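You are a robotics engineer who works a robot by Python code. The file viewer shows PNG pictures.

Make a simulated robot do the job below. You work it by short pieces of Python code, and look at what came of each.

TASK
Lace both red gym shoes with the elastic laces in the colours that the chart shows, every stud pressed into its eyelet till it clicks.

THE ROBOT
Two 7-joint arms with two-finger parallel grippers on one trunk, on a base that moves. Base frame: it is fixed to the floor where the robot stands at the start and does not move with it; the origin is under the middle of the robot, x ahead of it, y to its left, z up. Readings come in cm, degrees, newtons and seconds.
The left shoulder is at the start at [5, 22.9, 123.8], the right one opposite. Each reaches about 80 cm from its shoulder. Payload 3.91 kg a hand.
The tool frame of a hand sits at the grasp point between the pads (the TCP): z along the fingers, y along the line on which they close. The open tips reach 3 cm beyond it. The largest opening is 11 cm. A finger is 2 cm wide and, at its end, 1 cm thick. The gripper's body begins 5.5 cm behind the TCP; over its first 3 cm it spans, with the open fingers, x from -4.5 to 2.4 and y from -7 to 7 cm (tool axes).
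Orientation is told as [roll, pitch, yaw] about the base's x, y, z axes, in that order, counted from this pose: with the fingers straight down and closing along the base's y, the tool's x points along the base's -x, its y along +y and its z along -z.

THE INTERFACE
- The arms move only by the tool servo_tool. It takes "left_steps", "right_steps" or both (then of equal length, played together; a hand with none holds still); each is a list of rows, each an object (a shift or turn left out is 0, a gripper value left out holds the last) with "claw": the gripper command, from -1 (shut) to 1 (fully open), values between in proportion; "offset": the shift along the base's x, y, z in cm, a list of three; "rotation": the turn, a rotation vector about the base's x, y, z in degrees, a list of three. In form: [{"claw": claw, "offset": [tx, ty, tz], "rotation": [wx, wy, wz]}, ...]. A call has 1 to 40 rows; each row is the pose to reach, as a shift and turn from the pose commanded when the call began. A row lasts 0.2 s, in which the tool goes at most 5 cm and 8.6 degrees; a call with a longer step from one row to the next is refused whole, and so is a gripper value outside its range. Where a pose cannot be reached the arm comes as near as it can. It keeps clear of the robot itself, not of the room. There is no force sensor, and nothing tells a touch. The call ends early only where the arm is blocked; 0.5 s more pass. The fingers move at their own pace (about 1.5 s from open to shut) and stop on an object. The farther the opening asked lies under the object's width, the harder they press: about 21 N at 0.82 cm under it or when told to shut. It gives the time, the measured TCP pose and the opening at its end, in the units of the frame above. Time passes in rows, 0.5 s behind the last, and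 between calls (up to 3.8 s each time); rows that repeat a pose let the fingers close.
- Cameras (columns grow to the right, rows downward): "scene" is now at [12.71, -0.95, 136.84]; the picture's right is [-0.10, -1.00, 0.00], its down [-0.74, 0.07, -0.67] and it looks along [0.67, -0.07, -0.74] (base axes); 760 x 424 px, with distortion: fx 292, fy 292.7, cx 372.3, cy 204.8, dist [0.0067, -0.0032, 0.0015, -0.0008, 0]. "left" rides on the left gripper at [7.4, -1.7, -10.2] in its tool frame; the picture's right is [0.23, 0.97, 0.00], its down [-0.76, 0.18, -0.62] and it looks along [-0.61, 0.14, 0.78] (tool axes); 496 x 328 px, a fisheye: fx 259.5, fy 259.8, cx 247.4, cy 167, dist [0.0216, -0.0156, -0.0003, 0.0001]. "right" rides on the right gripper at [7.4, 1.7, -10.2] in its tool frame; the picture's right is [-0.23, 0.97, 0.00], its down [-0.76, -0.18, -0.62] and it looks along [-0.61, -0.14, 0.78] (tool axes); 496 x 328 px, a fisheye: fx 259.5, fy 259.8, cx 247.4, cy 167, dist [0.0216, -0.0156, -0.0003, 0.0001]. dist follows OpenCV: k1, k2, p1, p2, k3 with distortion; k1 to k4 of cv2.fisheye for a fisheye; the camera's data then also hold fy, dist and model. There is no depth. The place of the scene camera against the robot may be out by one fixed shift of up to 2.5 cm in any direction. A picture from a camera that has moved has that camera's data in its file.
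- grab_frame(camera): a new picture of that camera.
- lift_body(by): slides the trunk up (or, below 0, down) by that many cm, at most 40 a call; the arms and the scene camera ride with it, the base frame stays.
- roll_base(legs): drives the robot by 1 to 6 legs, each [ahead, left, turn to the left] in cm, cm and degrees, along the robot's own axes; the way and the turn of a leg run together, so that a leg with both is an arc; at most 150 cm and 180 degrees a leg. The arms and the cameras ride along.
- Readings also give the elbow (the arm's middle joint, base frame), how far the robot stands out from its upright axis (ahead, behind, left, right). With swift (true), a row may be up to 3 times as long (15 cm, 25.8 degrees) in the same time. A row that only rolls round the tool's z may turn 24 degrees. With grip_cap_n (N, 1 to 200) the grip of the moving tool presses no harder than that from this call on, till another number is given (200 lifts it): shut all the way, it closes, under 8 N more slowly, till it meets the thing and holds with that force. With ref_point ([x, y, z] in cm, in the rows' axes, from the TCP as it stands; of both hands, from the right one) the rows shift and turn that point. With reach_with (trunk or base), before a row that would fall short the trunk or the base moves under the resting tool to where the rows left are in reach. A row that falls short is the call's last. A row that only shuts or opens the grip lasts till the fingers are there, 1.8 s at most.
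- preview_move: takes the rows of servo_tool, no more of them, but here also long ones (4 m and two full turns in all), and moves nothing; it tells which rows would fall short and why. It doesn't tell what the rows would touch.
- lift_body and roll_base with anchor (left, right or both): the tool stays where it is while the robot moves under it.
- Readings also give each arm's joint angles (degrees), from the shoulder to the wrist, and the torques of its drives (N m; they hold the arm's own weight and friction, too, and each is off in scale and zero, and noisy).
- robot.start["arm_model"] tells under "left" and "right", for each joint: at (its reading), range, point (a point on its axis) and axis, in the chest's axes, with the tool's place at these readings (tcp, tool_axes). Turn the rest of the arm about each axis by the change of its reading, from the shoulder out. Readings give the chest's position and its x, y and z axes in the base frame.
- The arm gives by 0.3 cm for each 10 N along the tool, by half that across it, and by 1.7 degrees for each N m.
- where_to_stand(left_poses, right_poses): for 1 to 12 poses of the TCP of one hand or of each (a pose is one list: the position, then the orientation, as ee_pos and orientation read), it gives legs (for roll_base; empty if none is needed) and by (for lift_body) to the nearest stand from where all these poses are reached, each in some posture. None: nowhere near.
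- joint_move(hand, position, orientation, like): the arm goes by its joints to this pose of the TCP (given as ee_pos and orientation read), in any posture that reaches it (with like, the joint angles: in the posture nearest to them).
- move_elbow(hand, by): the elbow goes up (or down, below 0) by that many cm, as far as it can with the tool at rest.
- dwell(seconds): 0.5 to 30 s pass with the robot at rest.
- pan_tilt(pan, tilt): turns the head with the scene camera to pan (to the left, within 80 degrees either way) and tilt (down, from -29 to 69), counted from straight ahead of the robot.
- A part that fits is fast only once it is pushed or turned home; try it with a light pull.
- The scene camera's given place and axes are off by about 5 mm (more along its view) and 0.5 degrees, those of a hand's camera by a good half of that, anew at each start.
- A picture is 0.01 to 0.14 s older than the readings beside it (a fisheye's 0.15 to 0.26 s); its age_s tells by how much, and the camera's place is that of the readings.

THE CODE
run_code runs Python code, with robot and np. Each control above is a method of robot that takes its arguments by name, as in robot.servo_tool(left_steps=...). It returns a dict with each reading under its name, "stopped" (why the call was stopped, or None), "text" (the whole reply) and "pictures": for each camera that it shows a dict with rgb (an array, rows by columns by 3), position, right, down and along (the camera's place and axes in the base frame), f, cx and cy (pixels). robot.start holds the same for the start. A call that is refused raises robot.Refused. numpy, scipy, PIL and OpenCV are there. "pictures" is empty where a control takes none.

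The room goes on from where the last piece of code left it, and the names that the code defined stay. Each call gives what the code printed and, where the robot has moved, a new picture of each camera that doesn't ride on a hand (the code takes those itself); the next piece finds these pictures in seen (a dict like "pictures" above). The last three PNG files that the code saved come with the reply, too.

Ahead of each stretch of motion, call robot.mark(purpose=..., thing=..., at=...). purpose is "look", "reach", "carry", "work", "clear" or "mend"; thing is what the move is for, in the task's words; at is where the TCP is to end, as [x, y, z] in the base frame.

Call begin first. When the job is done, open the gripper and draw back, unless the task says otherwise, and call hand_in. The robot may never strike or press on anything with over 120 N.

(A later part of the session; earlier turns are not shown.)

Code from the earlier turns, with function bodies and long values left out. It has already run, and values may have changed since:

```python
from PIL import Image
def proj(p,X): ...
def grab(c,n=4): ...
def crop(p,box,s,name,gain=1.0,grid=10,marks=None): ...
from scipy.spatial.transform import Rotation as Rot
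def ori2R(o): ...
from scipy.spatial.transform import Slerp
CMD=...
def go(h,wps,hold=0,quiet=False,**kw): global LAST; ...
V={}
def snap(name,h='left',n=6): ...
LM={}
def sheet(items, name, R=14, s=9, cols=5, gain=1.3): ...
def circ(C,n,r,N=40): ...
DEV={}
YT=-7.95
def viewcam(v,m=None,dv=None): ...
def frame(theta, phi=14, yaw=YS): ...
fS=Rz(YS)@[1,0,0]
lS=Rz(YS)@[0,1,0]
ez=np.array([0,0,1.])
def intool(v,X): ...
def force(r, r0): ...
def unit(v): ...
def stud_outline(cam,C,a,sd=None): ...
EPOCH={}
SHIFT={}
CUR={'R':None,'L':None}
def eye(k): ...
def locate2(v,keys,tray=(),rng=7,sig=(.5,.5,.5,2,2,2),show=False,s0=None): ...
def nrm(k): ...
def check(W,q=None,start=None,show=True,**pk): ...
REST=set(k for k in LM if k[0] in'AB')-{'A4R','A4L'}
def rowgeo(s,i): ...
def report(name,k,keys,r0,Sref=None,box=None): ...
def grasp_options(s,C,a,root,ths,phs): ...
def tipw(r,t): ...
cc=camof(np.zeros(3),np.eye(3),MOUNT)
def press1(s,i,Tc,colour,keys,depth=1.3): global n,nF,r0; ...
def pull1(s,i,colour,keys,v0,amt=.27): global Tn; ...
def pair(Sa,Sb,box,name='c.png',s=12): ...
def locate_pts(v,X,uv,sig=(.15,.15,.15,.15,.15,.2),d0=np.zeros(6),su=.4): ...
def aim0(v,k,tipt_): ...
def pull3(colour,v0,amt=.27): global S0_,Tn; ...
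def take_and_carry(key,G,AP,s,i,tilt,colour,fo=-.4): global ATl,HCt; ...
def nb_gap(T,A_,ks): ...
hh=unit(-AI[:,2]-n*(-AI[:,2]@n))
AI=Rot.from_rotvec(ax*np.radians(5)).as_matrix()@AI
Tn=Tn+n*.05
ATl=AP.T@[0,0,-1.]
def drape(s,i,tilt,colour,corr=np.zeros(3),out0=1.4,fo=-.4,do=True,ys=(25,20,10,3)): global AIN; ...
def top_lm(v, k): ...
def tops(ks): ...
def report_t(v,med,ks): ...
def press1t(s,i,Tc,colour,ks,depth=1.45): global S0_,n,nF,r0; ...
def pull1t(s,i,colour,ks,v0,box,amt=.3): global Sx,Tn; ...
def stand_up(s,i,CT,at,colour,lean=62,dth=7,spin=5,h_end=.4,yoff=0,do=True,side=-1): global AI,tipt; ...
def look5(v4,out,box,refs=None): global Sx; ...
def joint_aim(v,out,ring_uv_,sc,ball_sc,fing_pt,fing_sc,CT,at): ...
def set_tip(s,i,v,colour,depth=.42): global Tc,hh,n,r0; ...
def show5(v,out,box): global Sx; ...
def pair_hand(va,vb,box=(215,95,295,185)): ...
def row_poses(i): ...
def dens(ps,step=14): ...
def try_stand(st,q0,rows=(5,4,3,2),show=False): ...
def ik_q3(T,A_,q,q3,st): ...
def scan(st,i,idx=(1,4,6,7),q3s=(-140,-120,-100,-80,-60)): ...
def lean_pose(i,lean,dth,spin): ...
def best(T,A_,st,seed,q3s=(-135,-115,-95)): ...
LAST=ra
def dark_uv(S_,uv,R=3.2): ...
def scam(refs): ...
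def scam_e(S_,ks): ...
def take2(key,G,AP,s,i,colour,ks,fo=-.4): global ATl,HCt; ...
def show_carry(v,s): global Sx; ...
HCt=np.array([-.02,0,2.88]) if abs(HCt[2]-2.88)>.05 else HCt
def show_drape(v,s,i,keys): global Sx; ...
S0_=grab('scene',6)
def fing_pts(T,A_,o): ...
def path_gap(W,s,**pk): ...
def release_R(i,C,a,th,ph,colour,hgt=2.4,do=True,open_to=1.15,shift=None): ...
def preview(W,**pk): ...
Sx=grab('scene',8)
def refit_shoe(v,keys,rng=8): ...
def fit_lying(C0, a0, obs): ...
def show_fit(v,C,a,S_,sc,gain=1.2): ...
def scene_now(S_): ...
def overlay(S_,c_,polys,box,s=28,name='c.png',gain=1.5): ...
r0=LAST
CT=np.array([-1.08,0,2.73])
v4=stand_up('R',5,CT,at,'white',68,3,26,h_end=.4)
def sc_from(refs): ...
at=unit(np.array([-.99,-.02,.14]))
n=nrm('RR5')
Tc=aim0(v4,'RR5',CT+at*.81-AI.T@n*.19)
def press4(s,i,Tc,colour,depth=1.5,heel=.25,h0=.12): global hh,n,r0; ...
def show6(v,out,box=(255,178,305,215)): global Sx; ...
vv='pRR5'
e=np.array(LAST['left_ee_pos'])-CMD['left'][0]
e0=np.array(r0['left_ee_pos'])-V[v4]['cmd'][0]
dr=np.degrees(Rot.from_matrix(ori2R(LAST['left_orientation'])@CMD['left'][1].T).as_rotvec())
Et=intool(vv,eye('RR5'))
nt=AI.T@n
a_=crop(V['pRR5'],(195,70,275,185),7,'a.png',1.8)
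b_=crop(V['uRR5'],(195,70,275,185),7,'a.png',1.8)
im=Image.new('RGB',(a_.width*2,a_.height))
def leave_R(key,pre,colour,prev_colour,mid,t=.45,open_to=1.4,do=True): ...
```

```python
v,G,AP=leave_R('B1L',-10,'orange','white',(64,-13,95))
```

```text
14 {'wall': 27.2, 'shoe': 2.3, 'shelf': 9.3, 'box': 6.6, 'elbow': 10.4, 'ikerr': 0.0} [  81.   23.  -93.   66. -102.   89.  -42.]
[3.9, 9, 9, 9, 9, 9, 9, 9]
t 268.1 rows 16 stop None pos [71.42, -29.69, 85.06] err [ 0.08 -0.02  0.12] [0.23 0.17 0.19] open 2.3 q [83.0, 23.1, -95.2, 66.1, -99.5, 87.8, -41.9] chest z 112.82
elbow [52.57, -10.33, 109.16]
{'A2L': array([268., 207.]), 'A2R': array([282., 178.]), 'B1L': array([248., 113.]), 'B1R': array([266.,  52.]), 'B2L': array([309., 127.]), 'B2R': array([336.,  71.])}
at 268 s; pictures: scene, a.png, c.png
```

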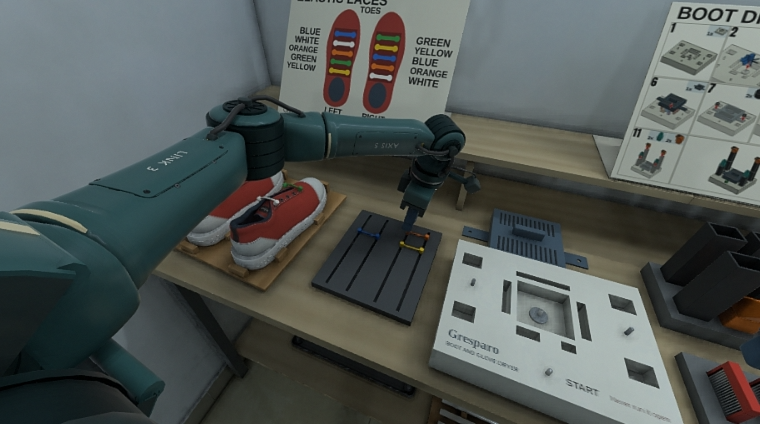

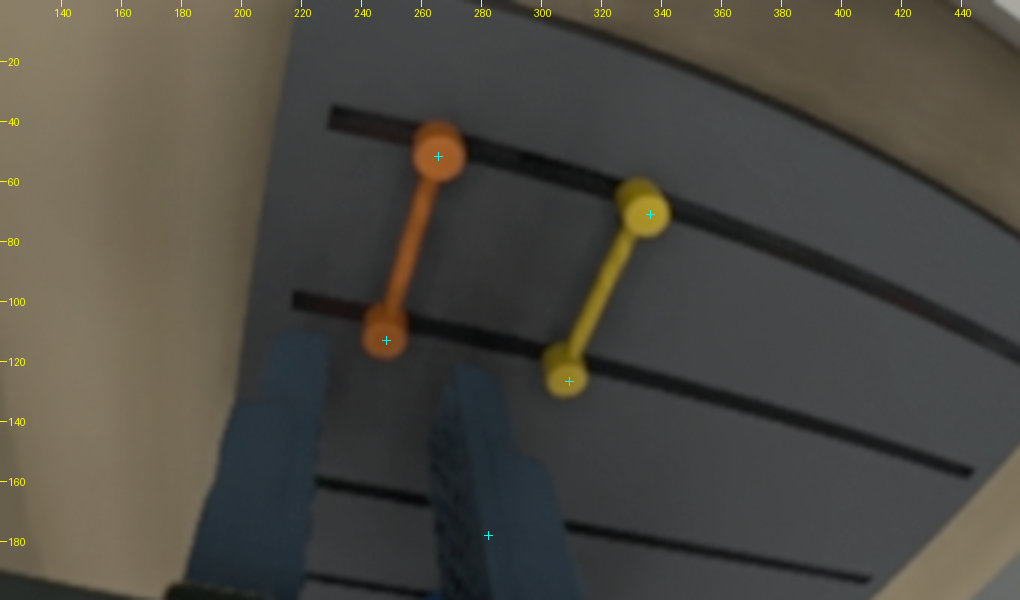

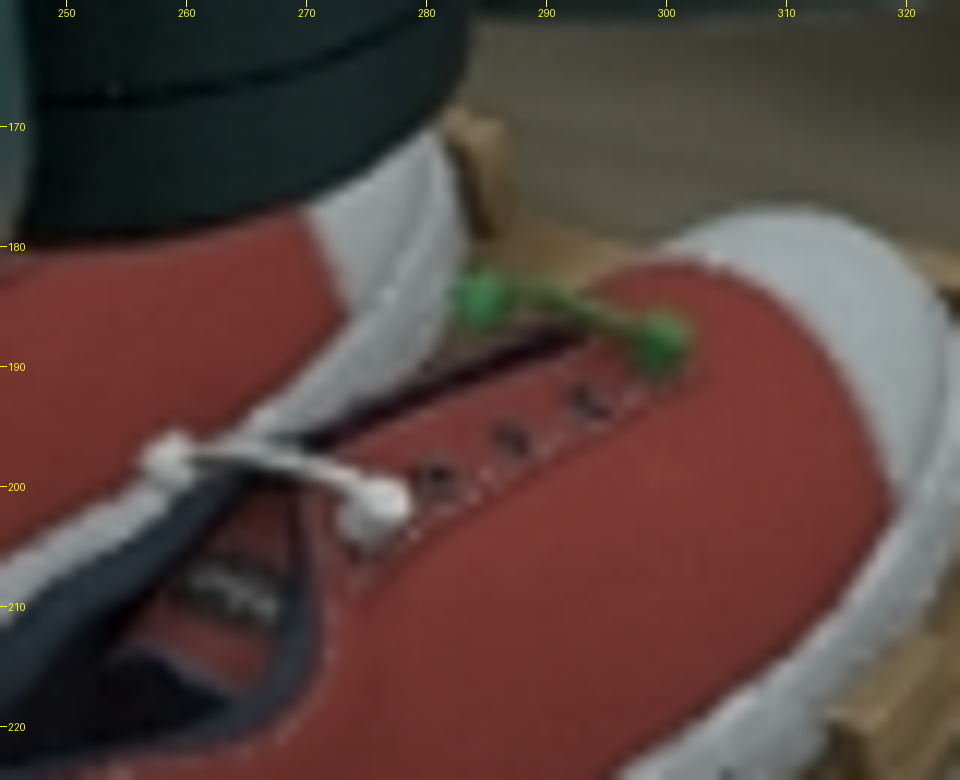

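```python
ks=['B1L','B1R','B2L','B2R']
locate2(v,[],ks,rng=8,sig=(.2,.2,.2,.25,.25,.3),show=True,s0=DEV[v])
t=intool(v,LM['B1L']);want=AP.T@(LM['B1L']-G);Gc=CMD['left'][0]+AP@(t-want);print(t,want,Gc-G)
v=take_and_carry('B1L',Gc,AP,'R',4,42,'orange');show_carry(v,'R');print(HCt)
```

```text
hB1L [ 0.08 -0.08  0.24  0.01  0.07  0.26] res 1.0
[0.26 0.08 4.9 ] [-0.09 -0.    2.49] [-0.07  0.08 -0.24]
t 269.6 rows 4 stop None pos [71.21, -29.58, 82.67] err [-0.06  0.01  0.16] [ 0.2  -0.03 -0.15] open 0.76 q [80.9, 22.6, -96.0, 65.0, -100.7, 85.4, -42.2] chest z 112.82
17 {'wall': 17.5, 'shoe': 9.8, 'shelf': 9.3, 'box': 4.9, 'elbow': 12.2, 'ikerr': 0.0} [ 84.  79. -82.  83. -64.  88. -55.]
t 273.5 rows 19 stop None pos [63.96, -1.19, 96.85] err [-0.01  0.23  0.26] [ 0.43 -0.22 -0.07] open 0.76 q [82.9, 78.7, -79.8, 83.2, -64.9, 89.0, -54.8] chest z 112.82
elbow [35.71, 13.59, 112.13]
[-0.02 -0.    2.88]
at 274 s; pictures: scene, a.png, c.png
```

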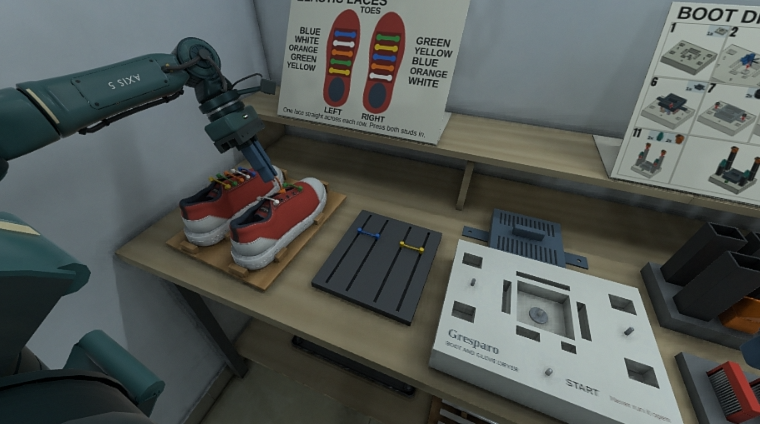

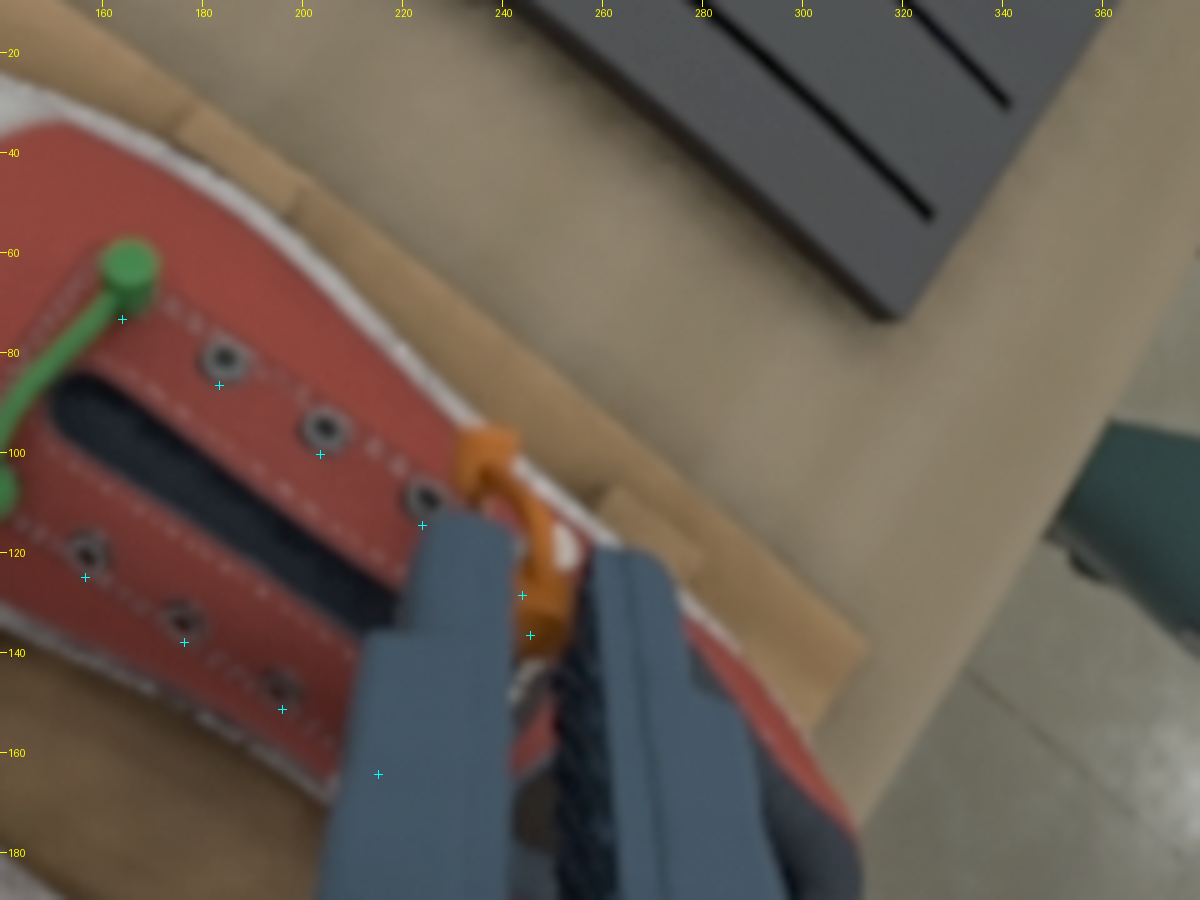

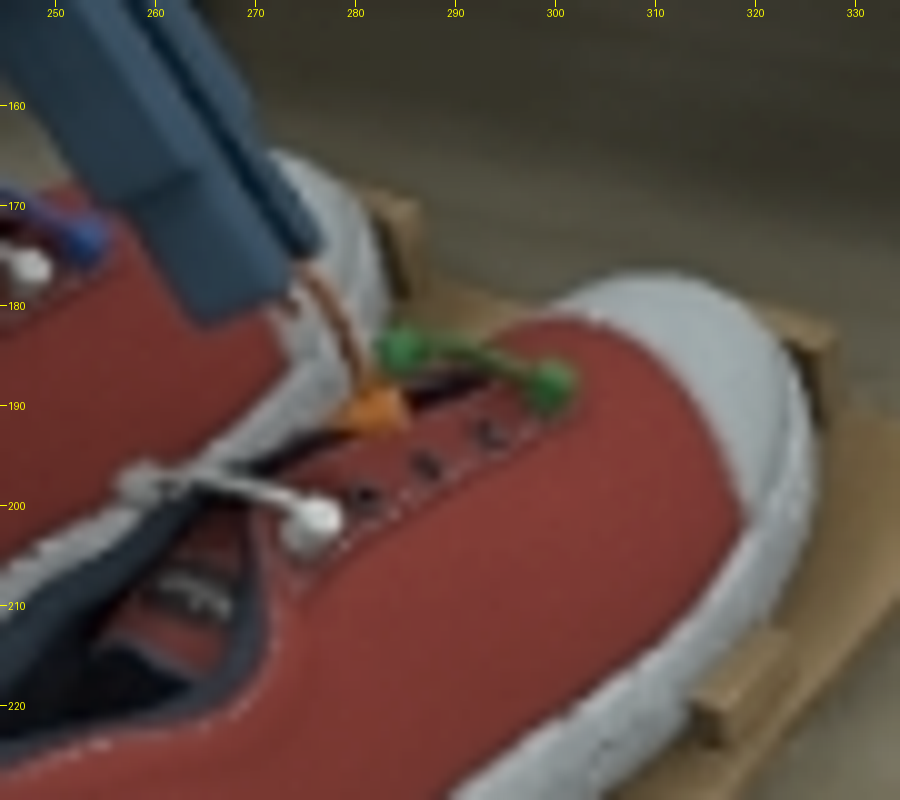

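```python
def epoch_R(v,keys):
    e='R'+str(len(SHIFT)+1);SHIFT[e]=SHIFT[CUR['R']].copy();CUR['R']=e;EPOCH[v]=dict(CUR);refit_shoe(v,keys)
keys=['RR2','RR3','RR4','RL2','RL3','RL4'];epoch_R(v,keys);cam=viewcam(v)
sheet([(V[v],'held',proj(cc,HCt-ATl*.4)[0],stud_outline(cc,HCt,ATl)),(V[v],'raw',proj(cc,HCt-ATl*.4)[0],[])]+[(V[v],k,proj(cam,eye(k))[0],[proj(cam,circ(eye(k),nrm(k),.42))]) for k in keys],'a.png',R=14,s=10,cols=4,gain=1.6)
drape('R',4,42,'orange',do=False,ys=(28,22,11,3))
```

```text
R14 [-0.15 -0.11 -0.    0.05  0.    0.21] [ 0.04  0.02  0.03 -0.   -0.01 -0.  ] read [-0.01  0.23  0.26]
14 {'wall': 8.8, 'shoe': 2.8, 'shelf': 15.8, 'box': 9.0, 'elbow': 12.0, 'ikerr': 0.0} [ 74.  65. -81.  47. -53. 103. -99.]
at 274 s; pictures: a.png
```

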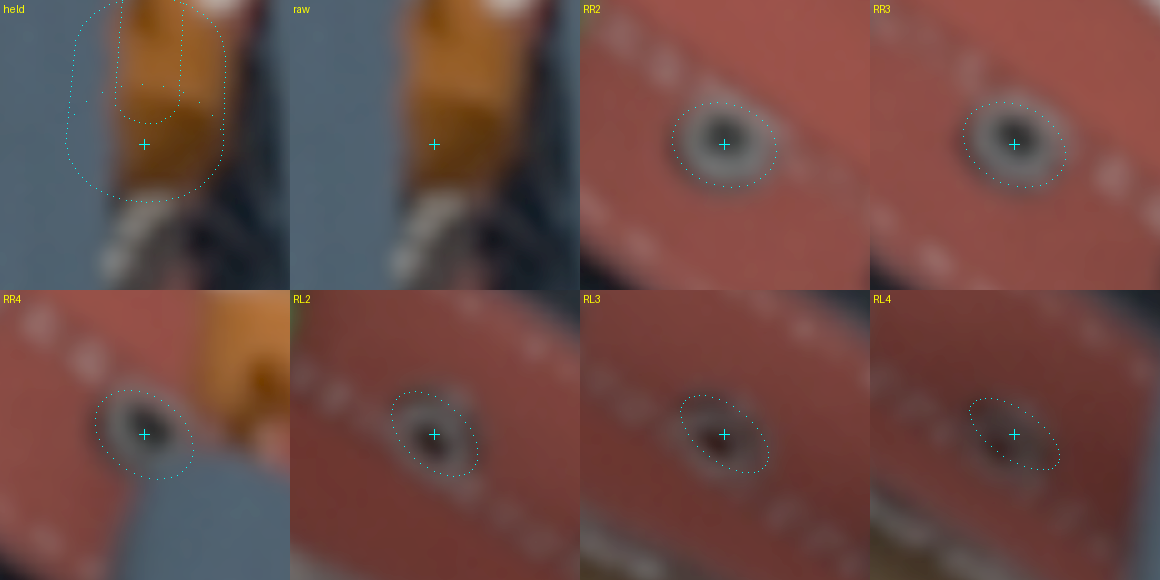

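```python
HCt=np.array([.02,0,2.88])
v=drape('R',4,42,'orange',ys=(28,22,11,3))
Tc=show_drape(v,'R',4,['RL2','RL3'])
```

```text
14 {'wall': 8.7, 'shoe': 2.7, 'shelf': 15.8, 'box': 9.0, 'elbow': 12.0, 'ikerr': 0.0} [ 74.  65. -81.  47. -53. 103. -99.]
t 277.2 rows 16 stop None pos [65.93, 3.16, 91.1] err [0.01 0.15 0.25] [ 0.29 -0.42 -0.14] open 0.76 q [76.2, 65.6, -83.7, 47.8, -52.1, 102.3, -99.8] chest z 112.7
eR4 [-0.03  0.03  0.13 -0.01 -0.   -0.  ] res 1.2
RL4 eyelet in tool [ 0.23 -0.06  4.36] tip above 0.49 sideways [-0.09 -0.06  0.02]
at 277 s; pictures: scene, a.png, c.png
```

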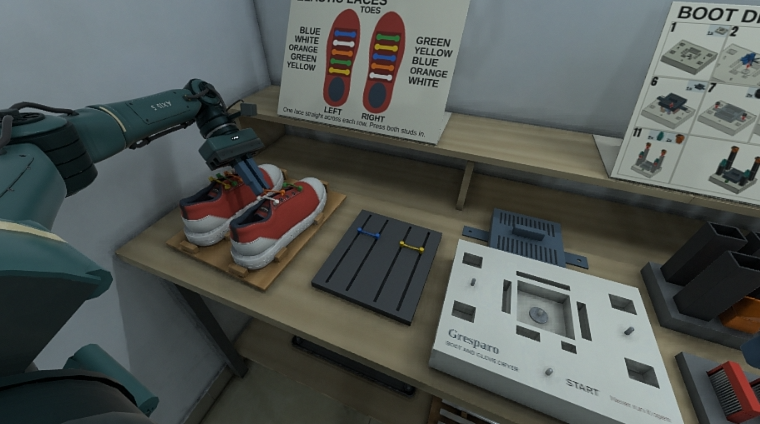

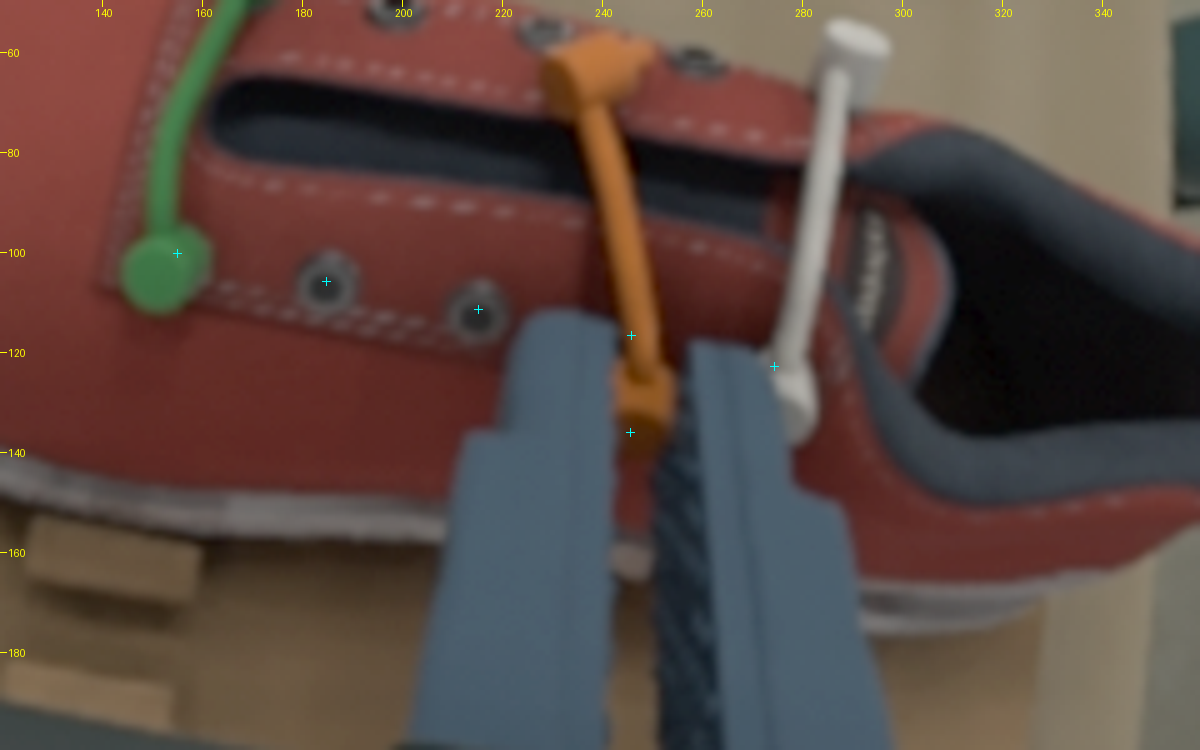

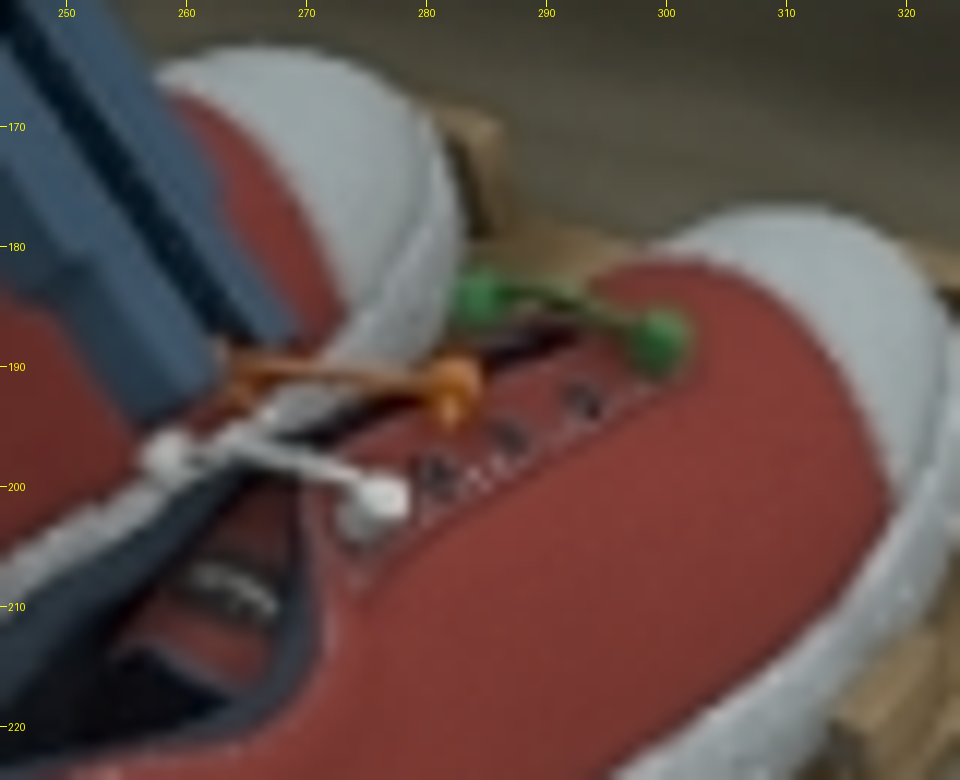

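```python
keys=['RL2','RL3']
locate2(v,['RL2','RL3','RR2','RR4'],rng=4,sig=(.15,.15,.15,.15,.15,.2),show=True,s0=DEV[v]);Tc=aim0(v,'RL4',HCt+ATl)
r,Et=press1('R',4,Tc,'orange',keys,depth=1.45)
n_t=AIN.T@n;print('head centre over eyelet',(HCt-Et)@n_t,'travel',(tipw(r,HCt)-tipw(r0,HCt))@n,'seated eyelet would show at',proj(cc,HCt+n_t*-.47))
S0_=grab('scene',6);crop(S0_,(260,178,305,210),24,'c.png',1.2,grid=5);crop(V['pRL4'],(150,35,310,150),7,'a.png',1.4,grid=10,marks=proj(viewcam('pRL4'),[eye('RL%d'%j) for j in(2,3,4)]+[eye('RR%d'%j) for j in(2,3,4)]))
```

```text
eR4 [-0.01  0.05  0.27 -0.02  0.01  0.08] res 1.4
RL4 eyelet in tool [ 0.16 -0.07  4.48] tip above 0.58 sideways [-0.19 -0.07  0.05]
t 278.5 rows 6 stop None pos [65.69, 2.35, 90.25] err [0.21 0.71 0.87] [-0.12 -0.05  0.14] open 0.76 q [74.7, 65.7, -83.5, 49.3, -51.3, 100.5, -99.0] chest z 112.71
pRL4 F axial 21.1 F [ -2.55 -14.83 -15.97] open 0.76 eyelet in tool [ 0.04 -0.03  3.73] read err [0.21 0.71 0.87] dev [ 0.28  0.85  1.27 -0.02 -0.02 -0.05]
head centre over eyelet 0.8266546876208598 travel -1.1742662331497293 seated eyelet would show at [[246.39 125.96]]
at 279 s; pictures: scene, c.png, a.png
```

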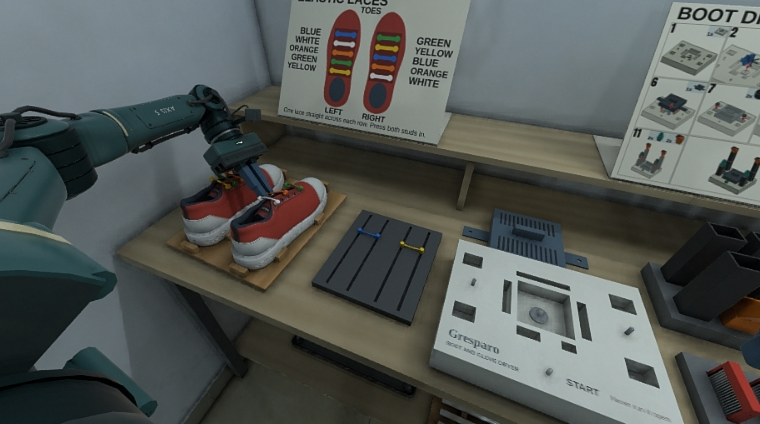

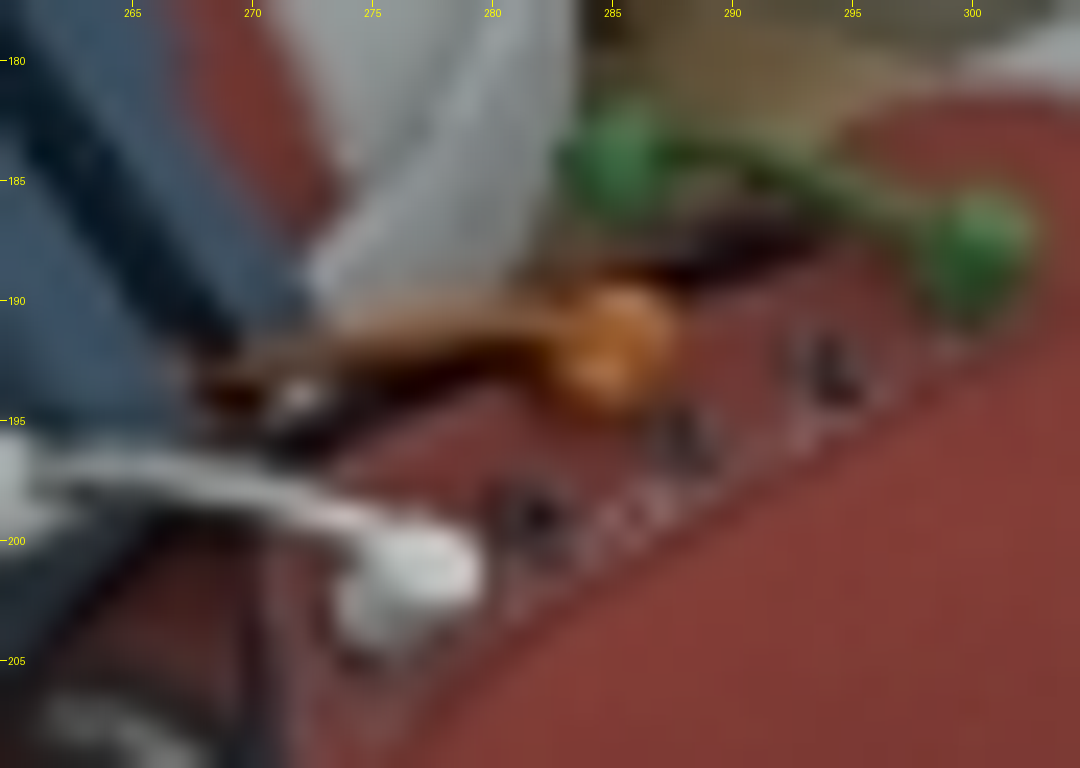

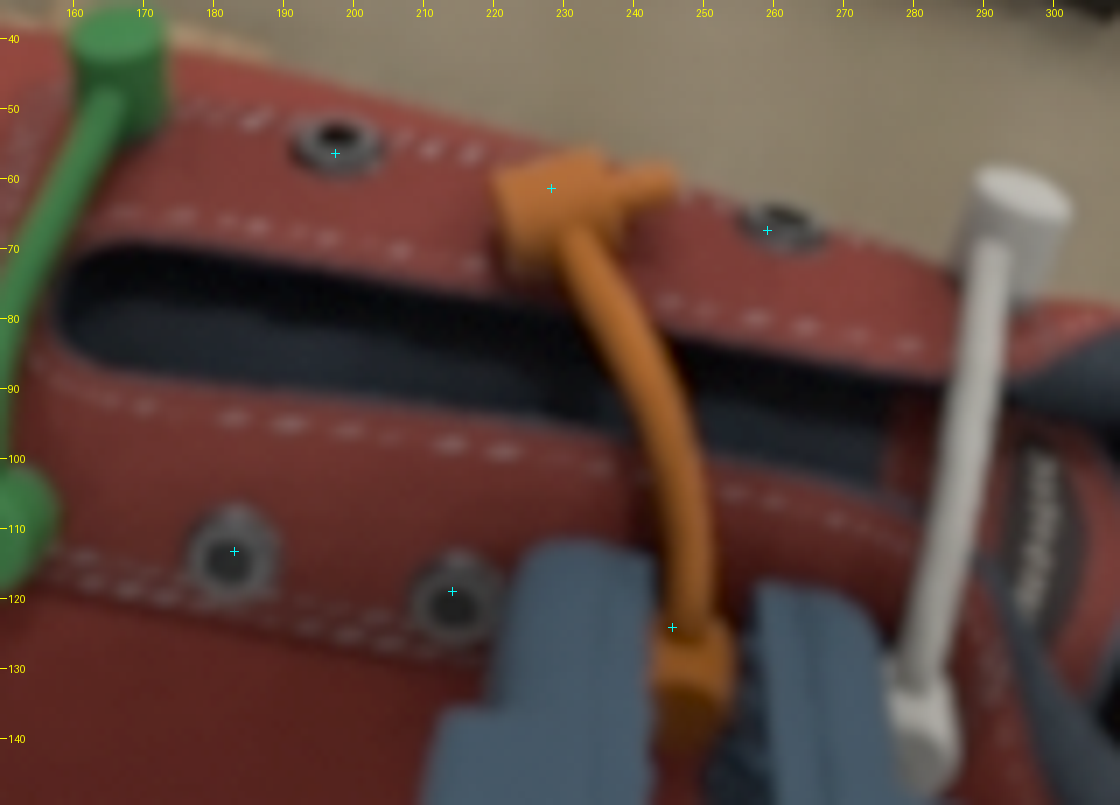

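```python
vv='pRL4'
locate_pts(vv,[eye(k) for k in['RL2','RL3','RR2','RR4']],[(182.8,113.7),(214.6,120.2),(197.6,55.6),(261,67.3)],d0=DEV[vv],sig=(.4,.4,.4,.3,.3,.3))
print('eyelet in tool',intool(vv,eye('RL4')))
cam=viewcam(vv);sc=sc_from([('RR2',293.9,192.9,0),('RR3',288,196,0),('RR4',281.9,199.1,0)])
C,a=fit_lying(eye('RR3')+[0,1,1],unit(-fS-lS*.5),[(cam,0,(229.3,64.4),.4),(cam,.81,(243.2,60.6),.4),(sc,0,(285,191.8),.3),(sc,.81,(284.3,193.1),.3)])
med,out,sg,rid=rowgeo('R',4);print('toe',(C-rid)@fS,'lat',(C-rid)@lS,'a in shoe',a@fS,a@lS)
r,Et=pull1('R',4,'orange',keys,'eR4',amt=.35)
Sx=grab('scene',6);pair(S0_,Sx,(255,175,310,212),s=12);pair_hand('pRL4','uRL4',(170,85,290,160))
grasp_options('R',C,a,lS+ez*.2,(-5,-15,-25),(8,16,24))
```

```text
pRL4 [0.22 0.71 0.89 0.05 0.03 0.09] [-0.3  0.6  0.3 -0.7  0.2  0.4 -0.2 -0.3]
eyelet in tool [0.18 0.01 3.35]
scene shift [ 0.64 -0.67]
C [66.33 -3.21 88.88] a [-0.9  -0.33  0.28] elev 16 over surf [0.47] res [ 0.5  0.1 -0.3  0.3  0.7 -0.4  0.4 -0.1]
toe 2.0011186086266672 lat -1.1794892013852436 a in shoe -0.8357649080058699 -0.4708993755832959
t 279.4 rows 4 stop None pos [65.71, 2.4, 90.19] err [-0.05 -0.08  0.  ] [ 0.18  0.19 -0.16] open 0.76 q [74.9, 65.3, -83.5, 48.8, -51.7, 101.1, -99.2] chest z 112.57
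uRL4 F axial 0.1 F [ 1.27 -0.45 -0.02] open 0.76 eyelet in tool [-0.   -0.04  3.8 ] read err [-0.05 -0.08  0.  ] dev [ 0.01  0.02  0.54 -0.03 -0.03 -0.1 ]
th -5 ph 8 gamma 102 zc 2.75 root roll 12 yaw 199 wall 25.3 shelf 12.1
th -5 ph 16 gamma 95 zc 2.75 root roll 9 yaw 199 wall 25.4 shelf 10.2
th -5 ph 24 gamma 88 zc 2.95 root roll 5 yaw 201 wall 25.4 shelf 8.4
th -15 ph 8 gamma 106 zc 2.65 root roll 3 yaw 196 wall 27.0 shelf 12.1
th -15 ph 16 gamma 99 zc 2.65 root roll -0 yaw 197 wall 27.0 shelf 10.2
th -15 ph 24 gamma 92 zc 2.90 root roll -4 yaw 199 wall 27.1 shelf 8.4
th -25 ph 8 gamma 110 zc 2.60 root roll -7 yaw 191 wall 28.8 shelf 12.2
th -25 ph 16 gamma 104 zc 2.65 root roll -10 yaw 194 wall 28.8 shelf 10.3
th -25 ph 24 gamma 97 zc 2.95 root roll -13 yaw 196 wall 29.0 shelf 8.6
at 279 s; pictures: scene, c.png, a.png
```

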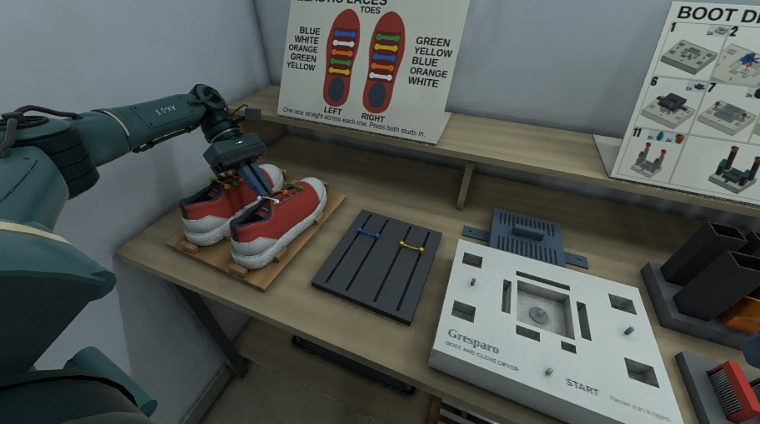

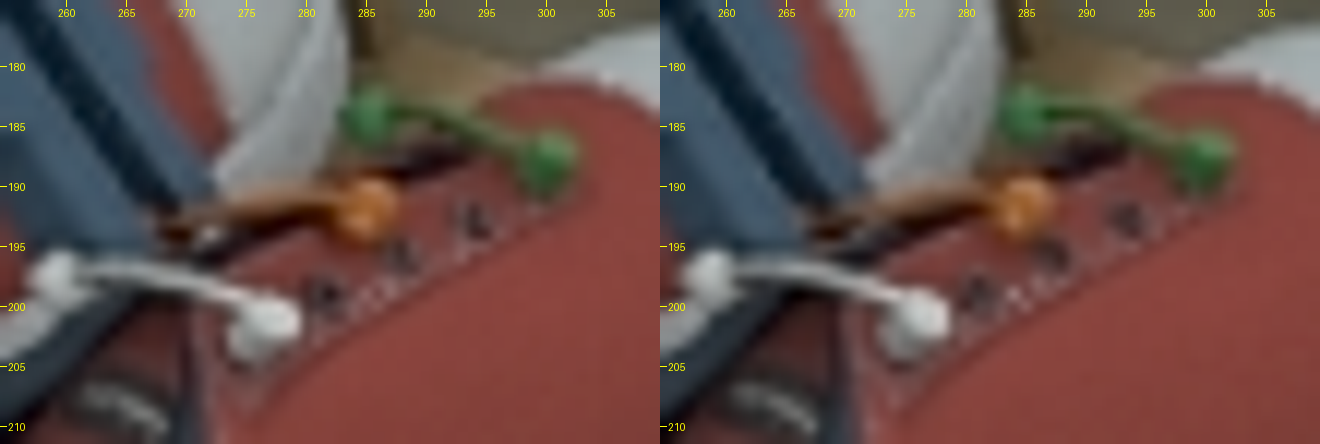

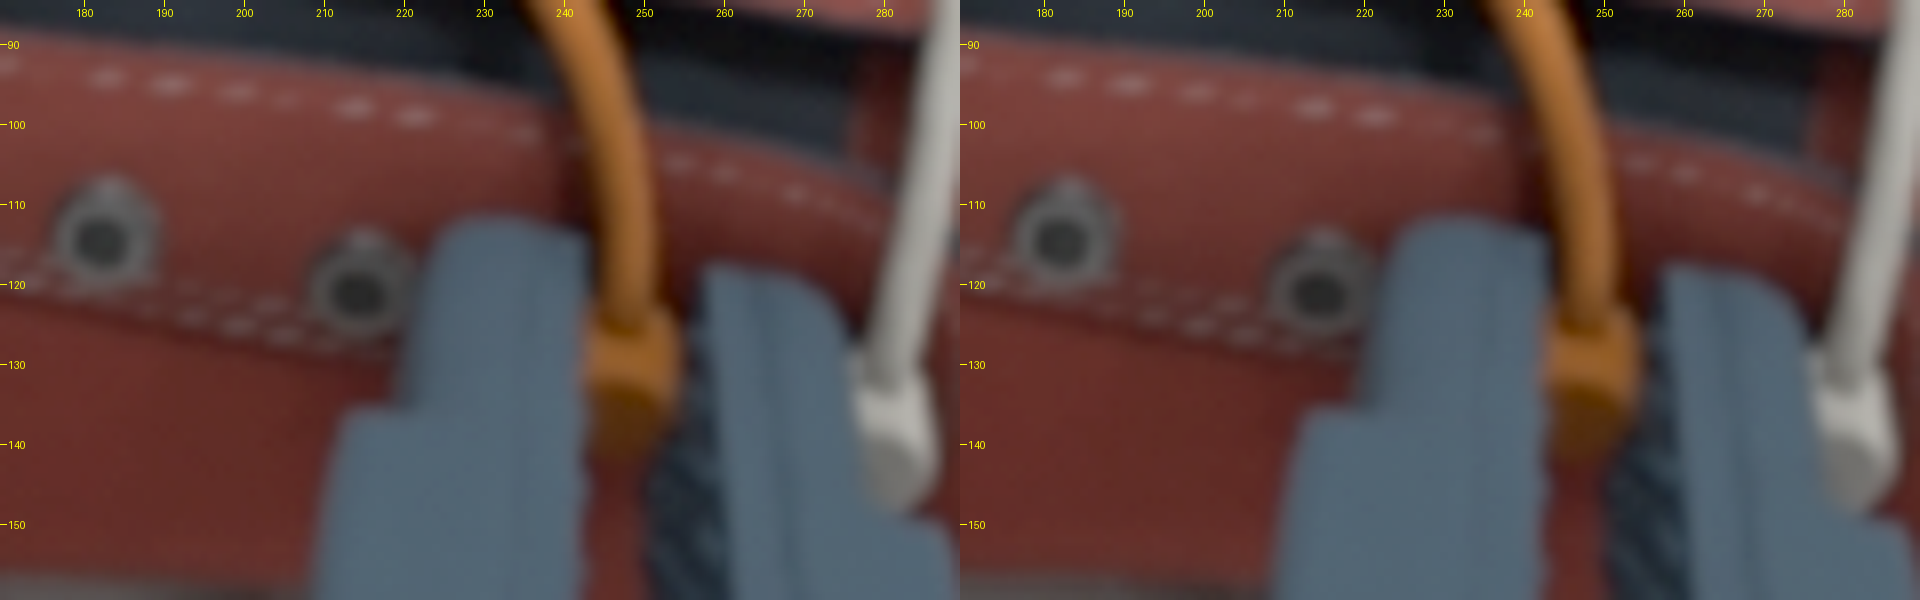

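```python
Tn=CMD['left'][0].copy()
robot.mark(purpose='work',thing='orange lace, light pull',at=(Tn+n*.33).tolist())
r=go('left',[(Tn+n*.33,AIN,None)],hold=2);report('u2RL4','RL4',keys,r0)
Sx=grab('scene',6);pair(S0_,Sx,(255,175,310,212),s=12);pair_hand('pRL4','u2RL4',(170,85,290,160))
```

```text
t 280.1 rows 3 stop None pos [65.89, 2.67, 90.35] err [ 0.05 -0.08 -0.02] [ 0.28  0.11 -0.19] open 0.76 q [75.2, 64.9, -83.4, 47.6, -52.1, 101.8, -99.6] chest z 112.58
u2RL4 F axial -3.3 F [0.74 1.49 3.57] open 0.76 eyelet in tool [ 0.   -0.05  3.87] read err [ 0.05 -0.08 -0.02] dev [-0.06 -0.2   0.41 -0.04 -0.03 -0.12]
at 280 s; pictures: scene, c.png, a.png
```

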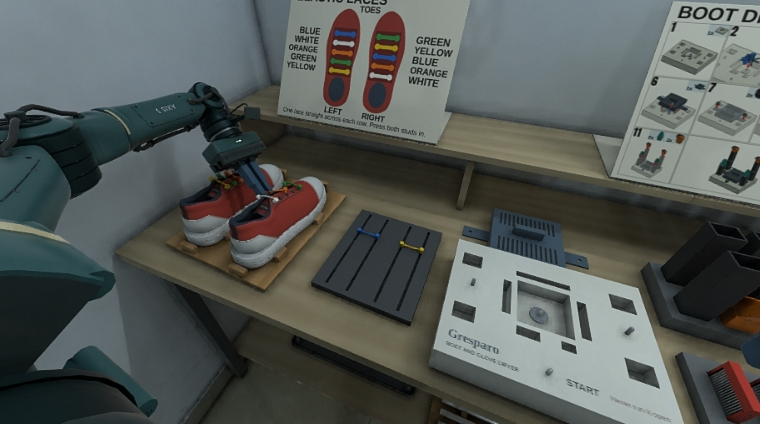

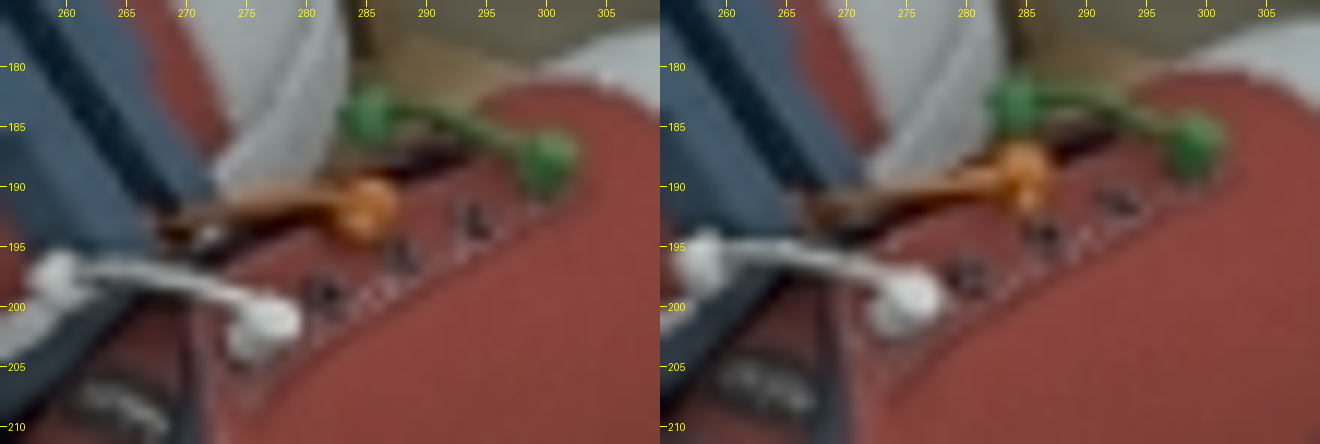

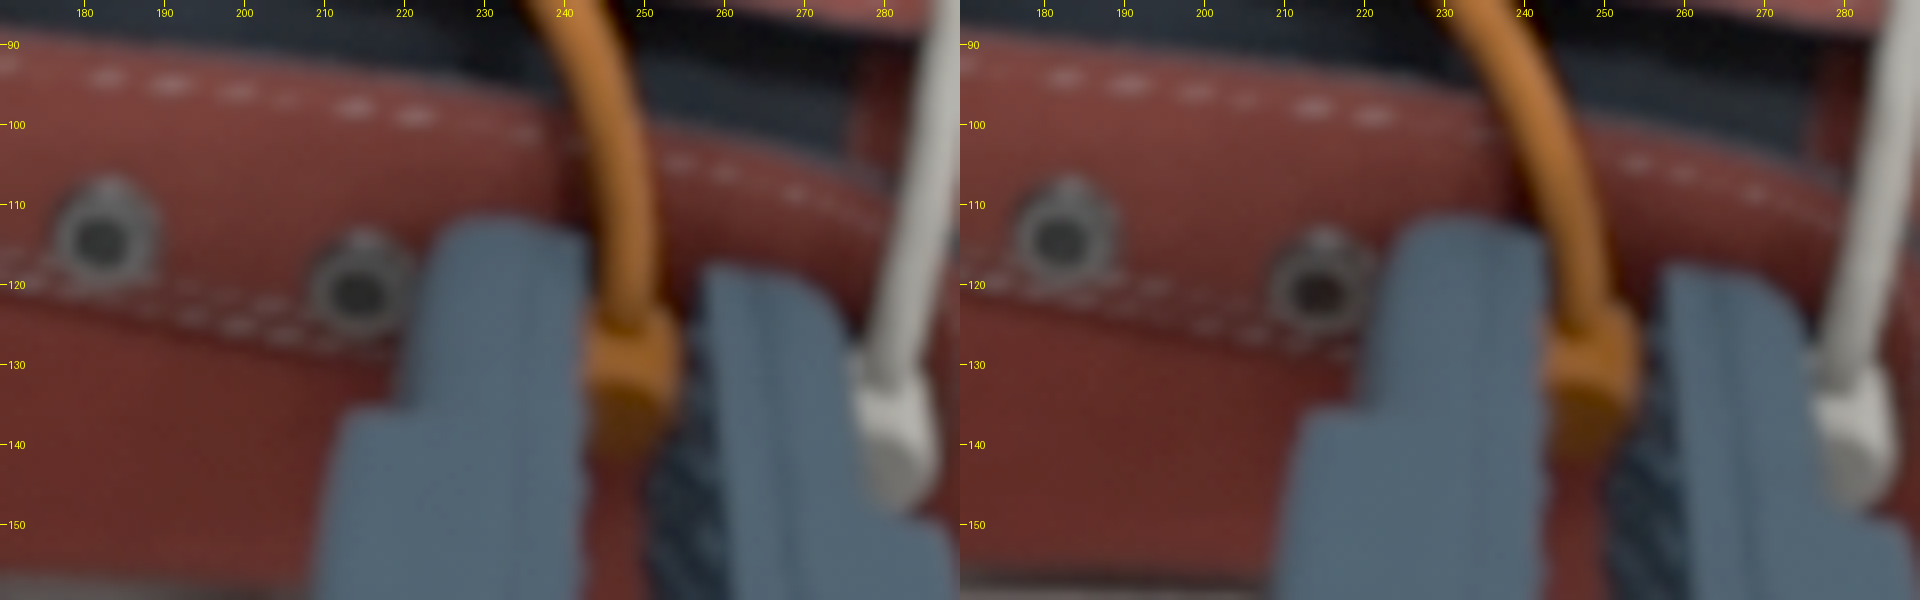

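```python
crop(Sx,(260,174,305,206),24,'c.png',1.2,grid=5);crop(V['u2RL4'],(150,35,310,150),7,'a.png',1.4,grid=10)
```

```text
at 280 s; pictures: c.png, a.png
```

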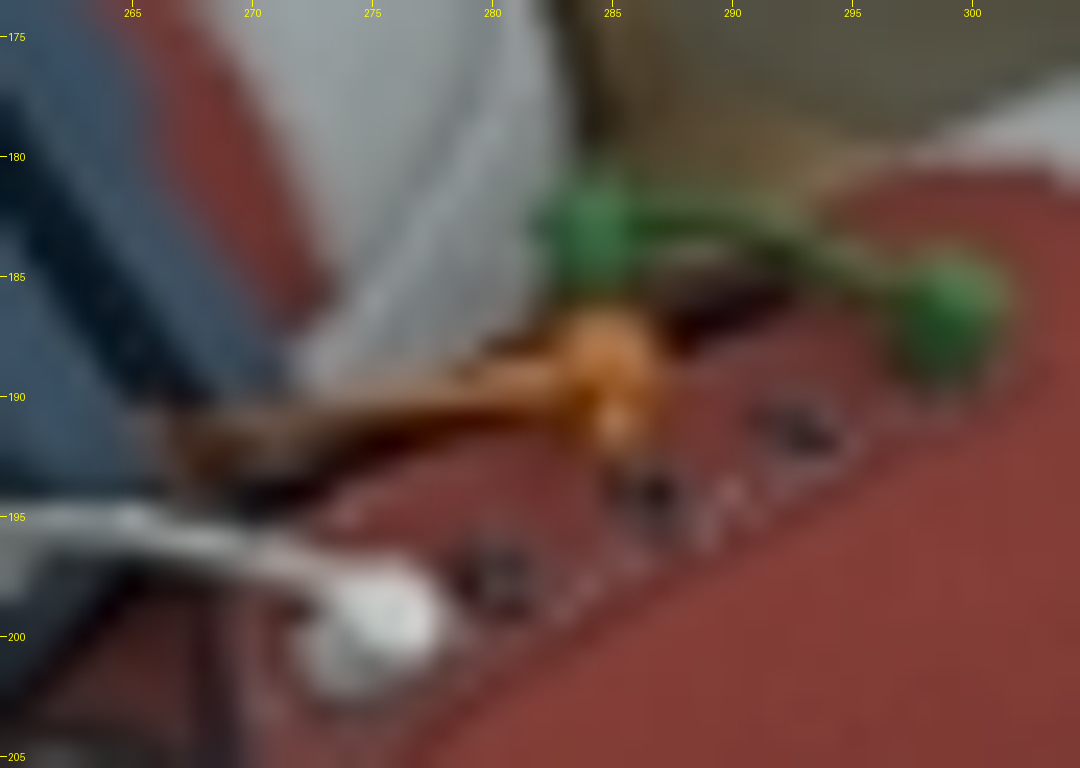

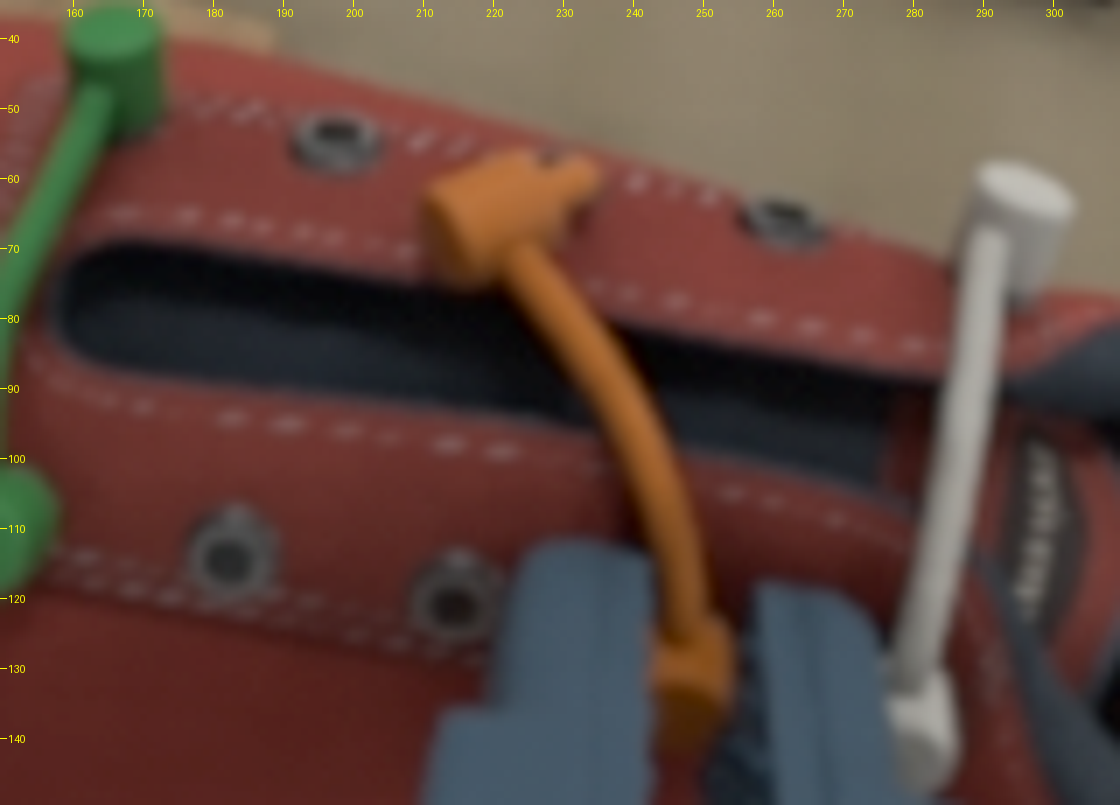

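```python
vv='u2RL4'
locate_pts(vv,[eye(k) for k in['RL2','RL3','RR2','RR4']],[(182.6,113.6),(214.6,120.0),(197.6,55.2),(261.3,66.7)],d0=DEV[vv],sig=(.4,.4,.4,.6,.6,.6))
cam=viewcam(vv);sc=sc_from([('RR2',292.7,191.3,0),('RR3',286.6,194.3,0),('RR4',280.1,197.5,0)])
C,a=fit_lying(C,a,[(cam,0,(220,65.6),.4),(cam,.81,(232.3,59.6),.4),(sc,0,(284.6,189.0),.3),(sc,.81,(285,191.1),.3)])
print('toe',(C-rid)@fS,'lat',(C-rid)@lS,'a in shoe',a@fS,a@lS);show_fit(vv,C,a,Sx,sc)
grasp_options('R',C,a,lS+ez*.1-fS*.7,(5,-5,-15),(14,20,26))
```

```text
u2RL4 [-0.16 -0.42 -0.16  0.17  0.02  0.09] [-0.2  0.4  0.3 -0.6  0.1  0.1 -0.3  0.1]
scene shift [-0.71 -1.82]
C [66.84 -3.09 88.72] a [-0.83 -0.55  0.11] elev 6 over surf [0.39] res [ 0.2 -0.2 -0.3  0.1  0.   0.5 -0.5 -0.3]
toe 2.4877232583552704 lat -0.9876273006320071 a in shoe -0.7299437788174057 -0.6741208556096949
th 5 ph 14 gamma 83 zc 2.90 root roll -0 yaw 214 wall 21.2 shelf 11.5
th 5 ph 20 gamma 78 zc 2.95 root roll -4 yaw 216 wall 21.2 shelf 10.2
th 5 ph 26 gamma 74 zc 3.15 root roll -8 yaw 218 wall 21.2 shelf 8.3
th -5 ph 14 gamma 90 zc 2.75 root roll -8 yaw 214 wall 23.7 shelf 11.4
th -5 ph 20 gamma 85 zc 2.85 root roll -12 yaw 215 wall 23.6 shelf 10.0
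th -5 ph 26 gamma 81 zc 3.10 root roll -16 yaw 217 wall 23.6 shelf 8.5
th -15 ph 14 gamma 96 zc 2.70 root roll -15 yaw 212 wall 26.1 shelf 11.4
th -15 ph 20 gamma 92 zc 2.80 root roll -19 yaw 213 wall 26.1 shelf 10.0
th -15 ph 26 gamma 88 zc 3.05 root roll -23 yaw 215 wall 26.0 shelf 8.7
at 280 s; pictures: a.png
```

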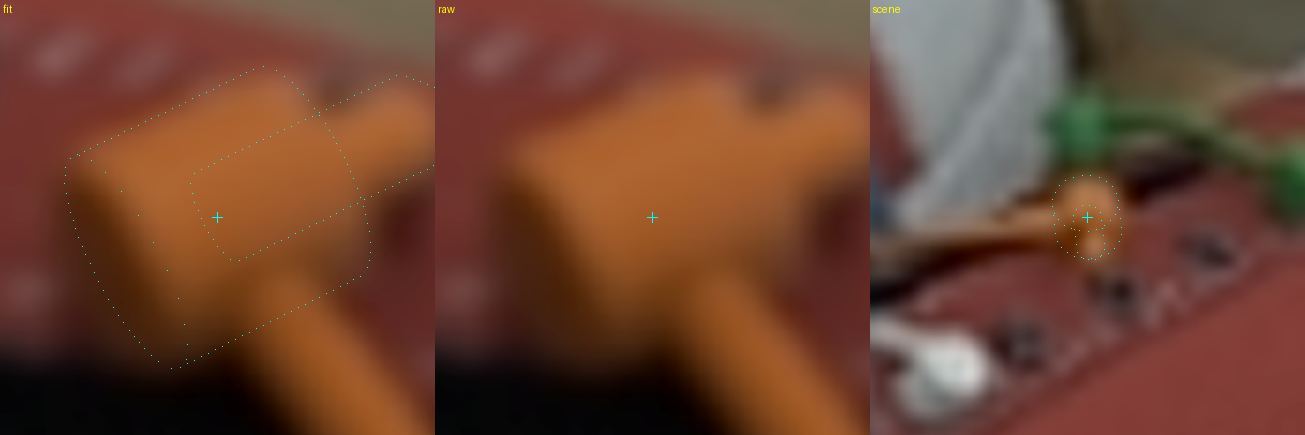

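```python
C=C+[0,.1,0]
v=release_R(4,C,a,3,16,'orange')
Sx=grab('scene',8);crop(Sx,(255,174,305,211),22,'c.png',1.2,grid=5)
```

```text
21 {'wall': 8.0, 'shoe': 2.8, 'shelf': 10.2, 'box': 9.0, 'elbow': 13.7, 'ikerr': 0.0} [ 93.  55. -98.  63. -80. 101.  53.]
[2.6, 9, 3.8, 3.2, 2.8, 2.7, 2.7, 2.6, 2.5, 2.3, 2.2, 2.2, 2.2, 2.3, 2.3, 2.3, 2.4, 2.5, 2.6, 2.6, 2.6]
t 286.1 rows 23 stop None pos [69.48, -2.15, 93.38] err [0.04 0.   0.  ] [0.13 0.16 0.  ] open 2.27 q [93.9, 55.0, -98.9, 62.3, -79.7, 101.4, 52.8] chest z 112.63
[45.91, 5.61, 113.43]
at 286 s; pictures: scene, a.png, c.png
```

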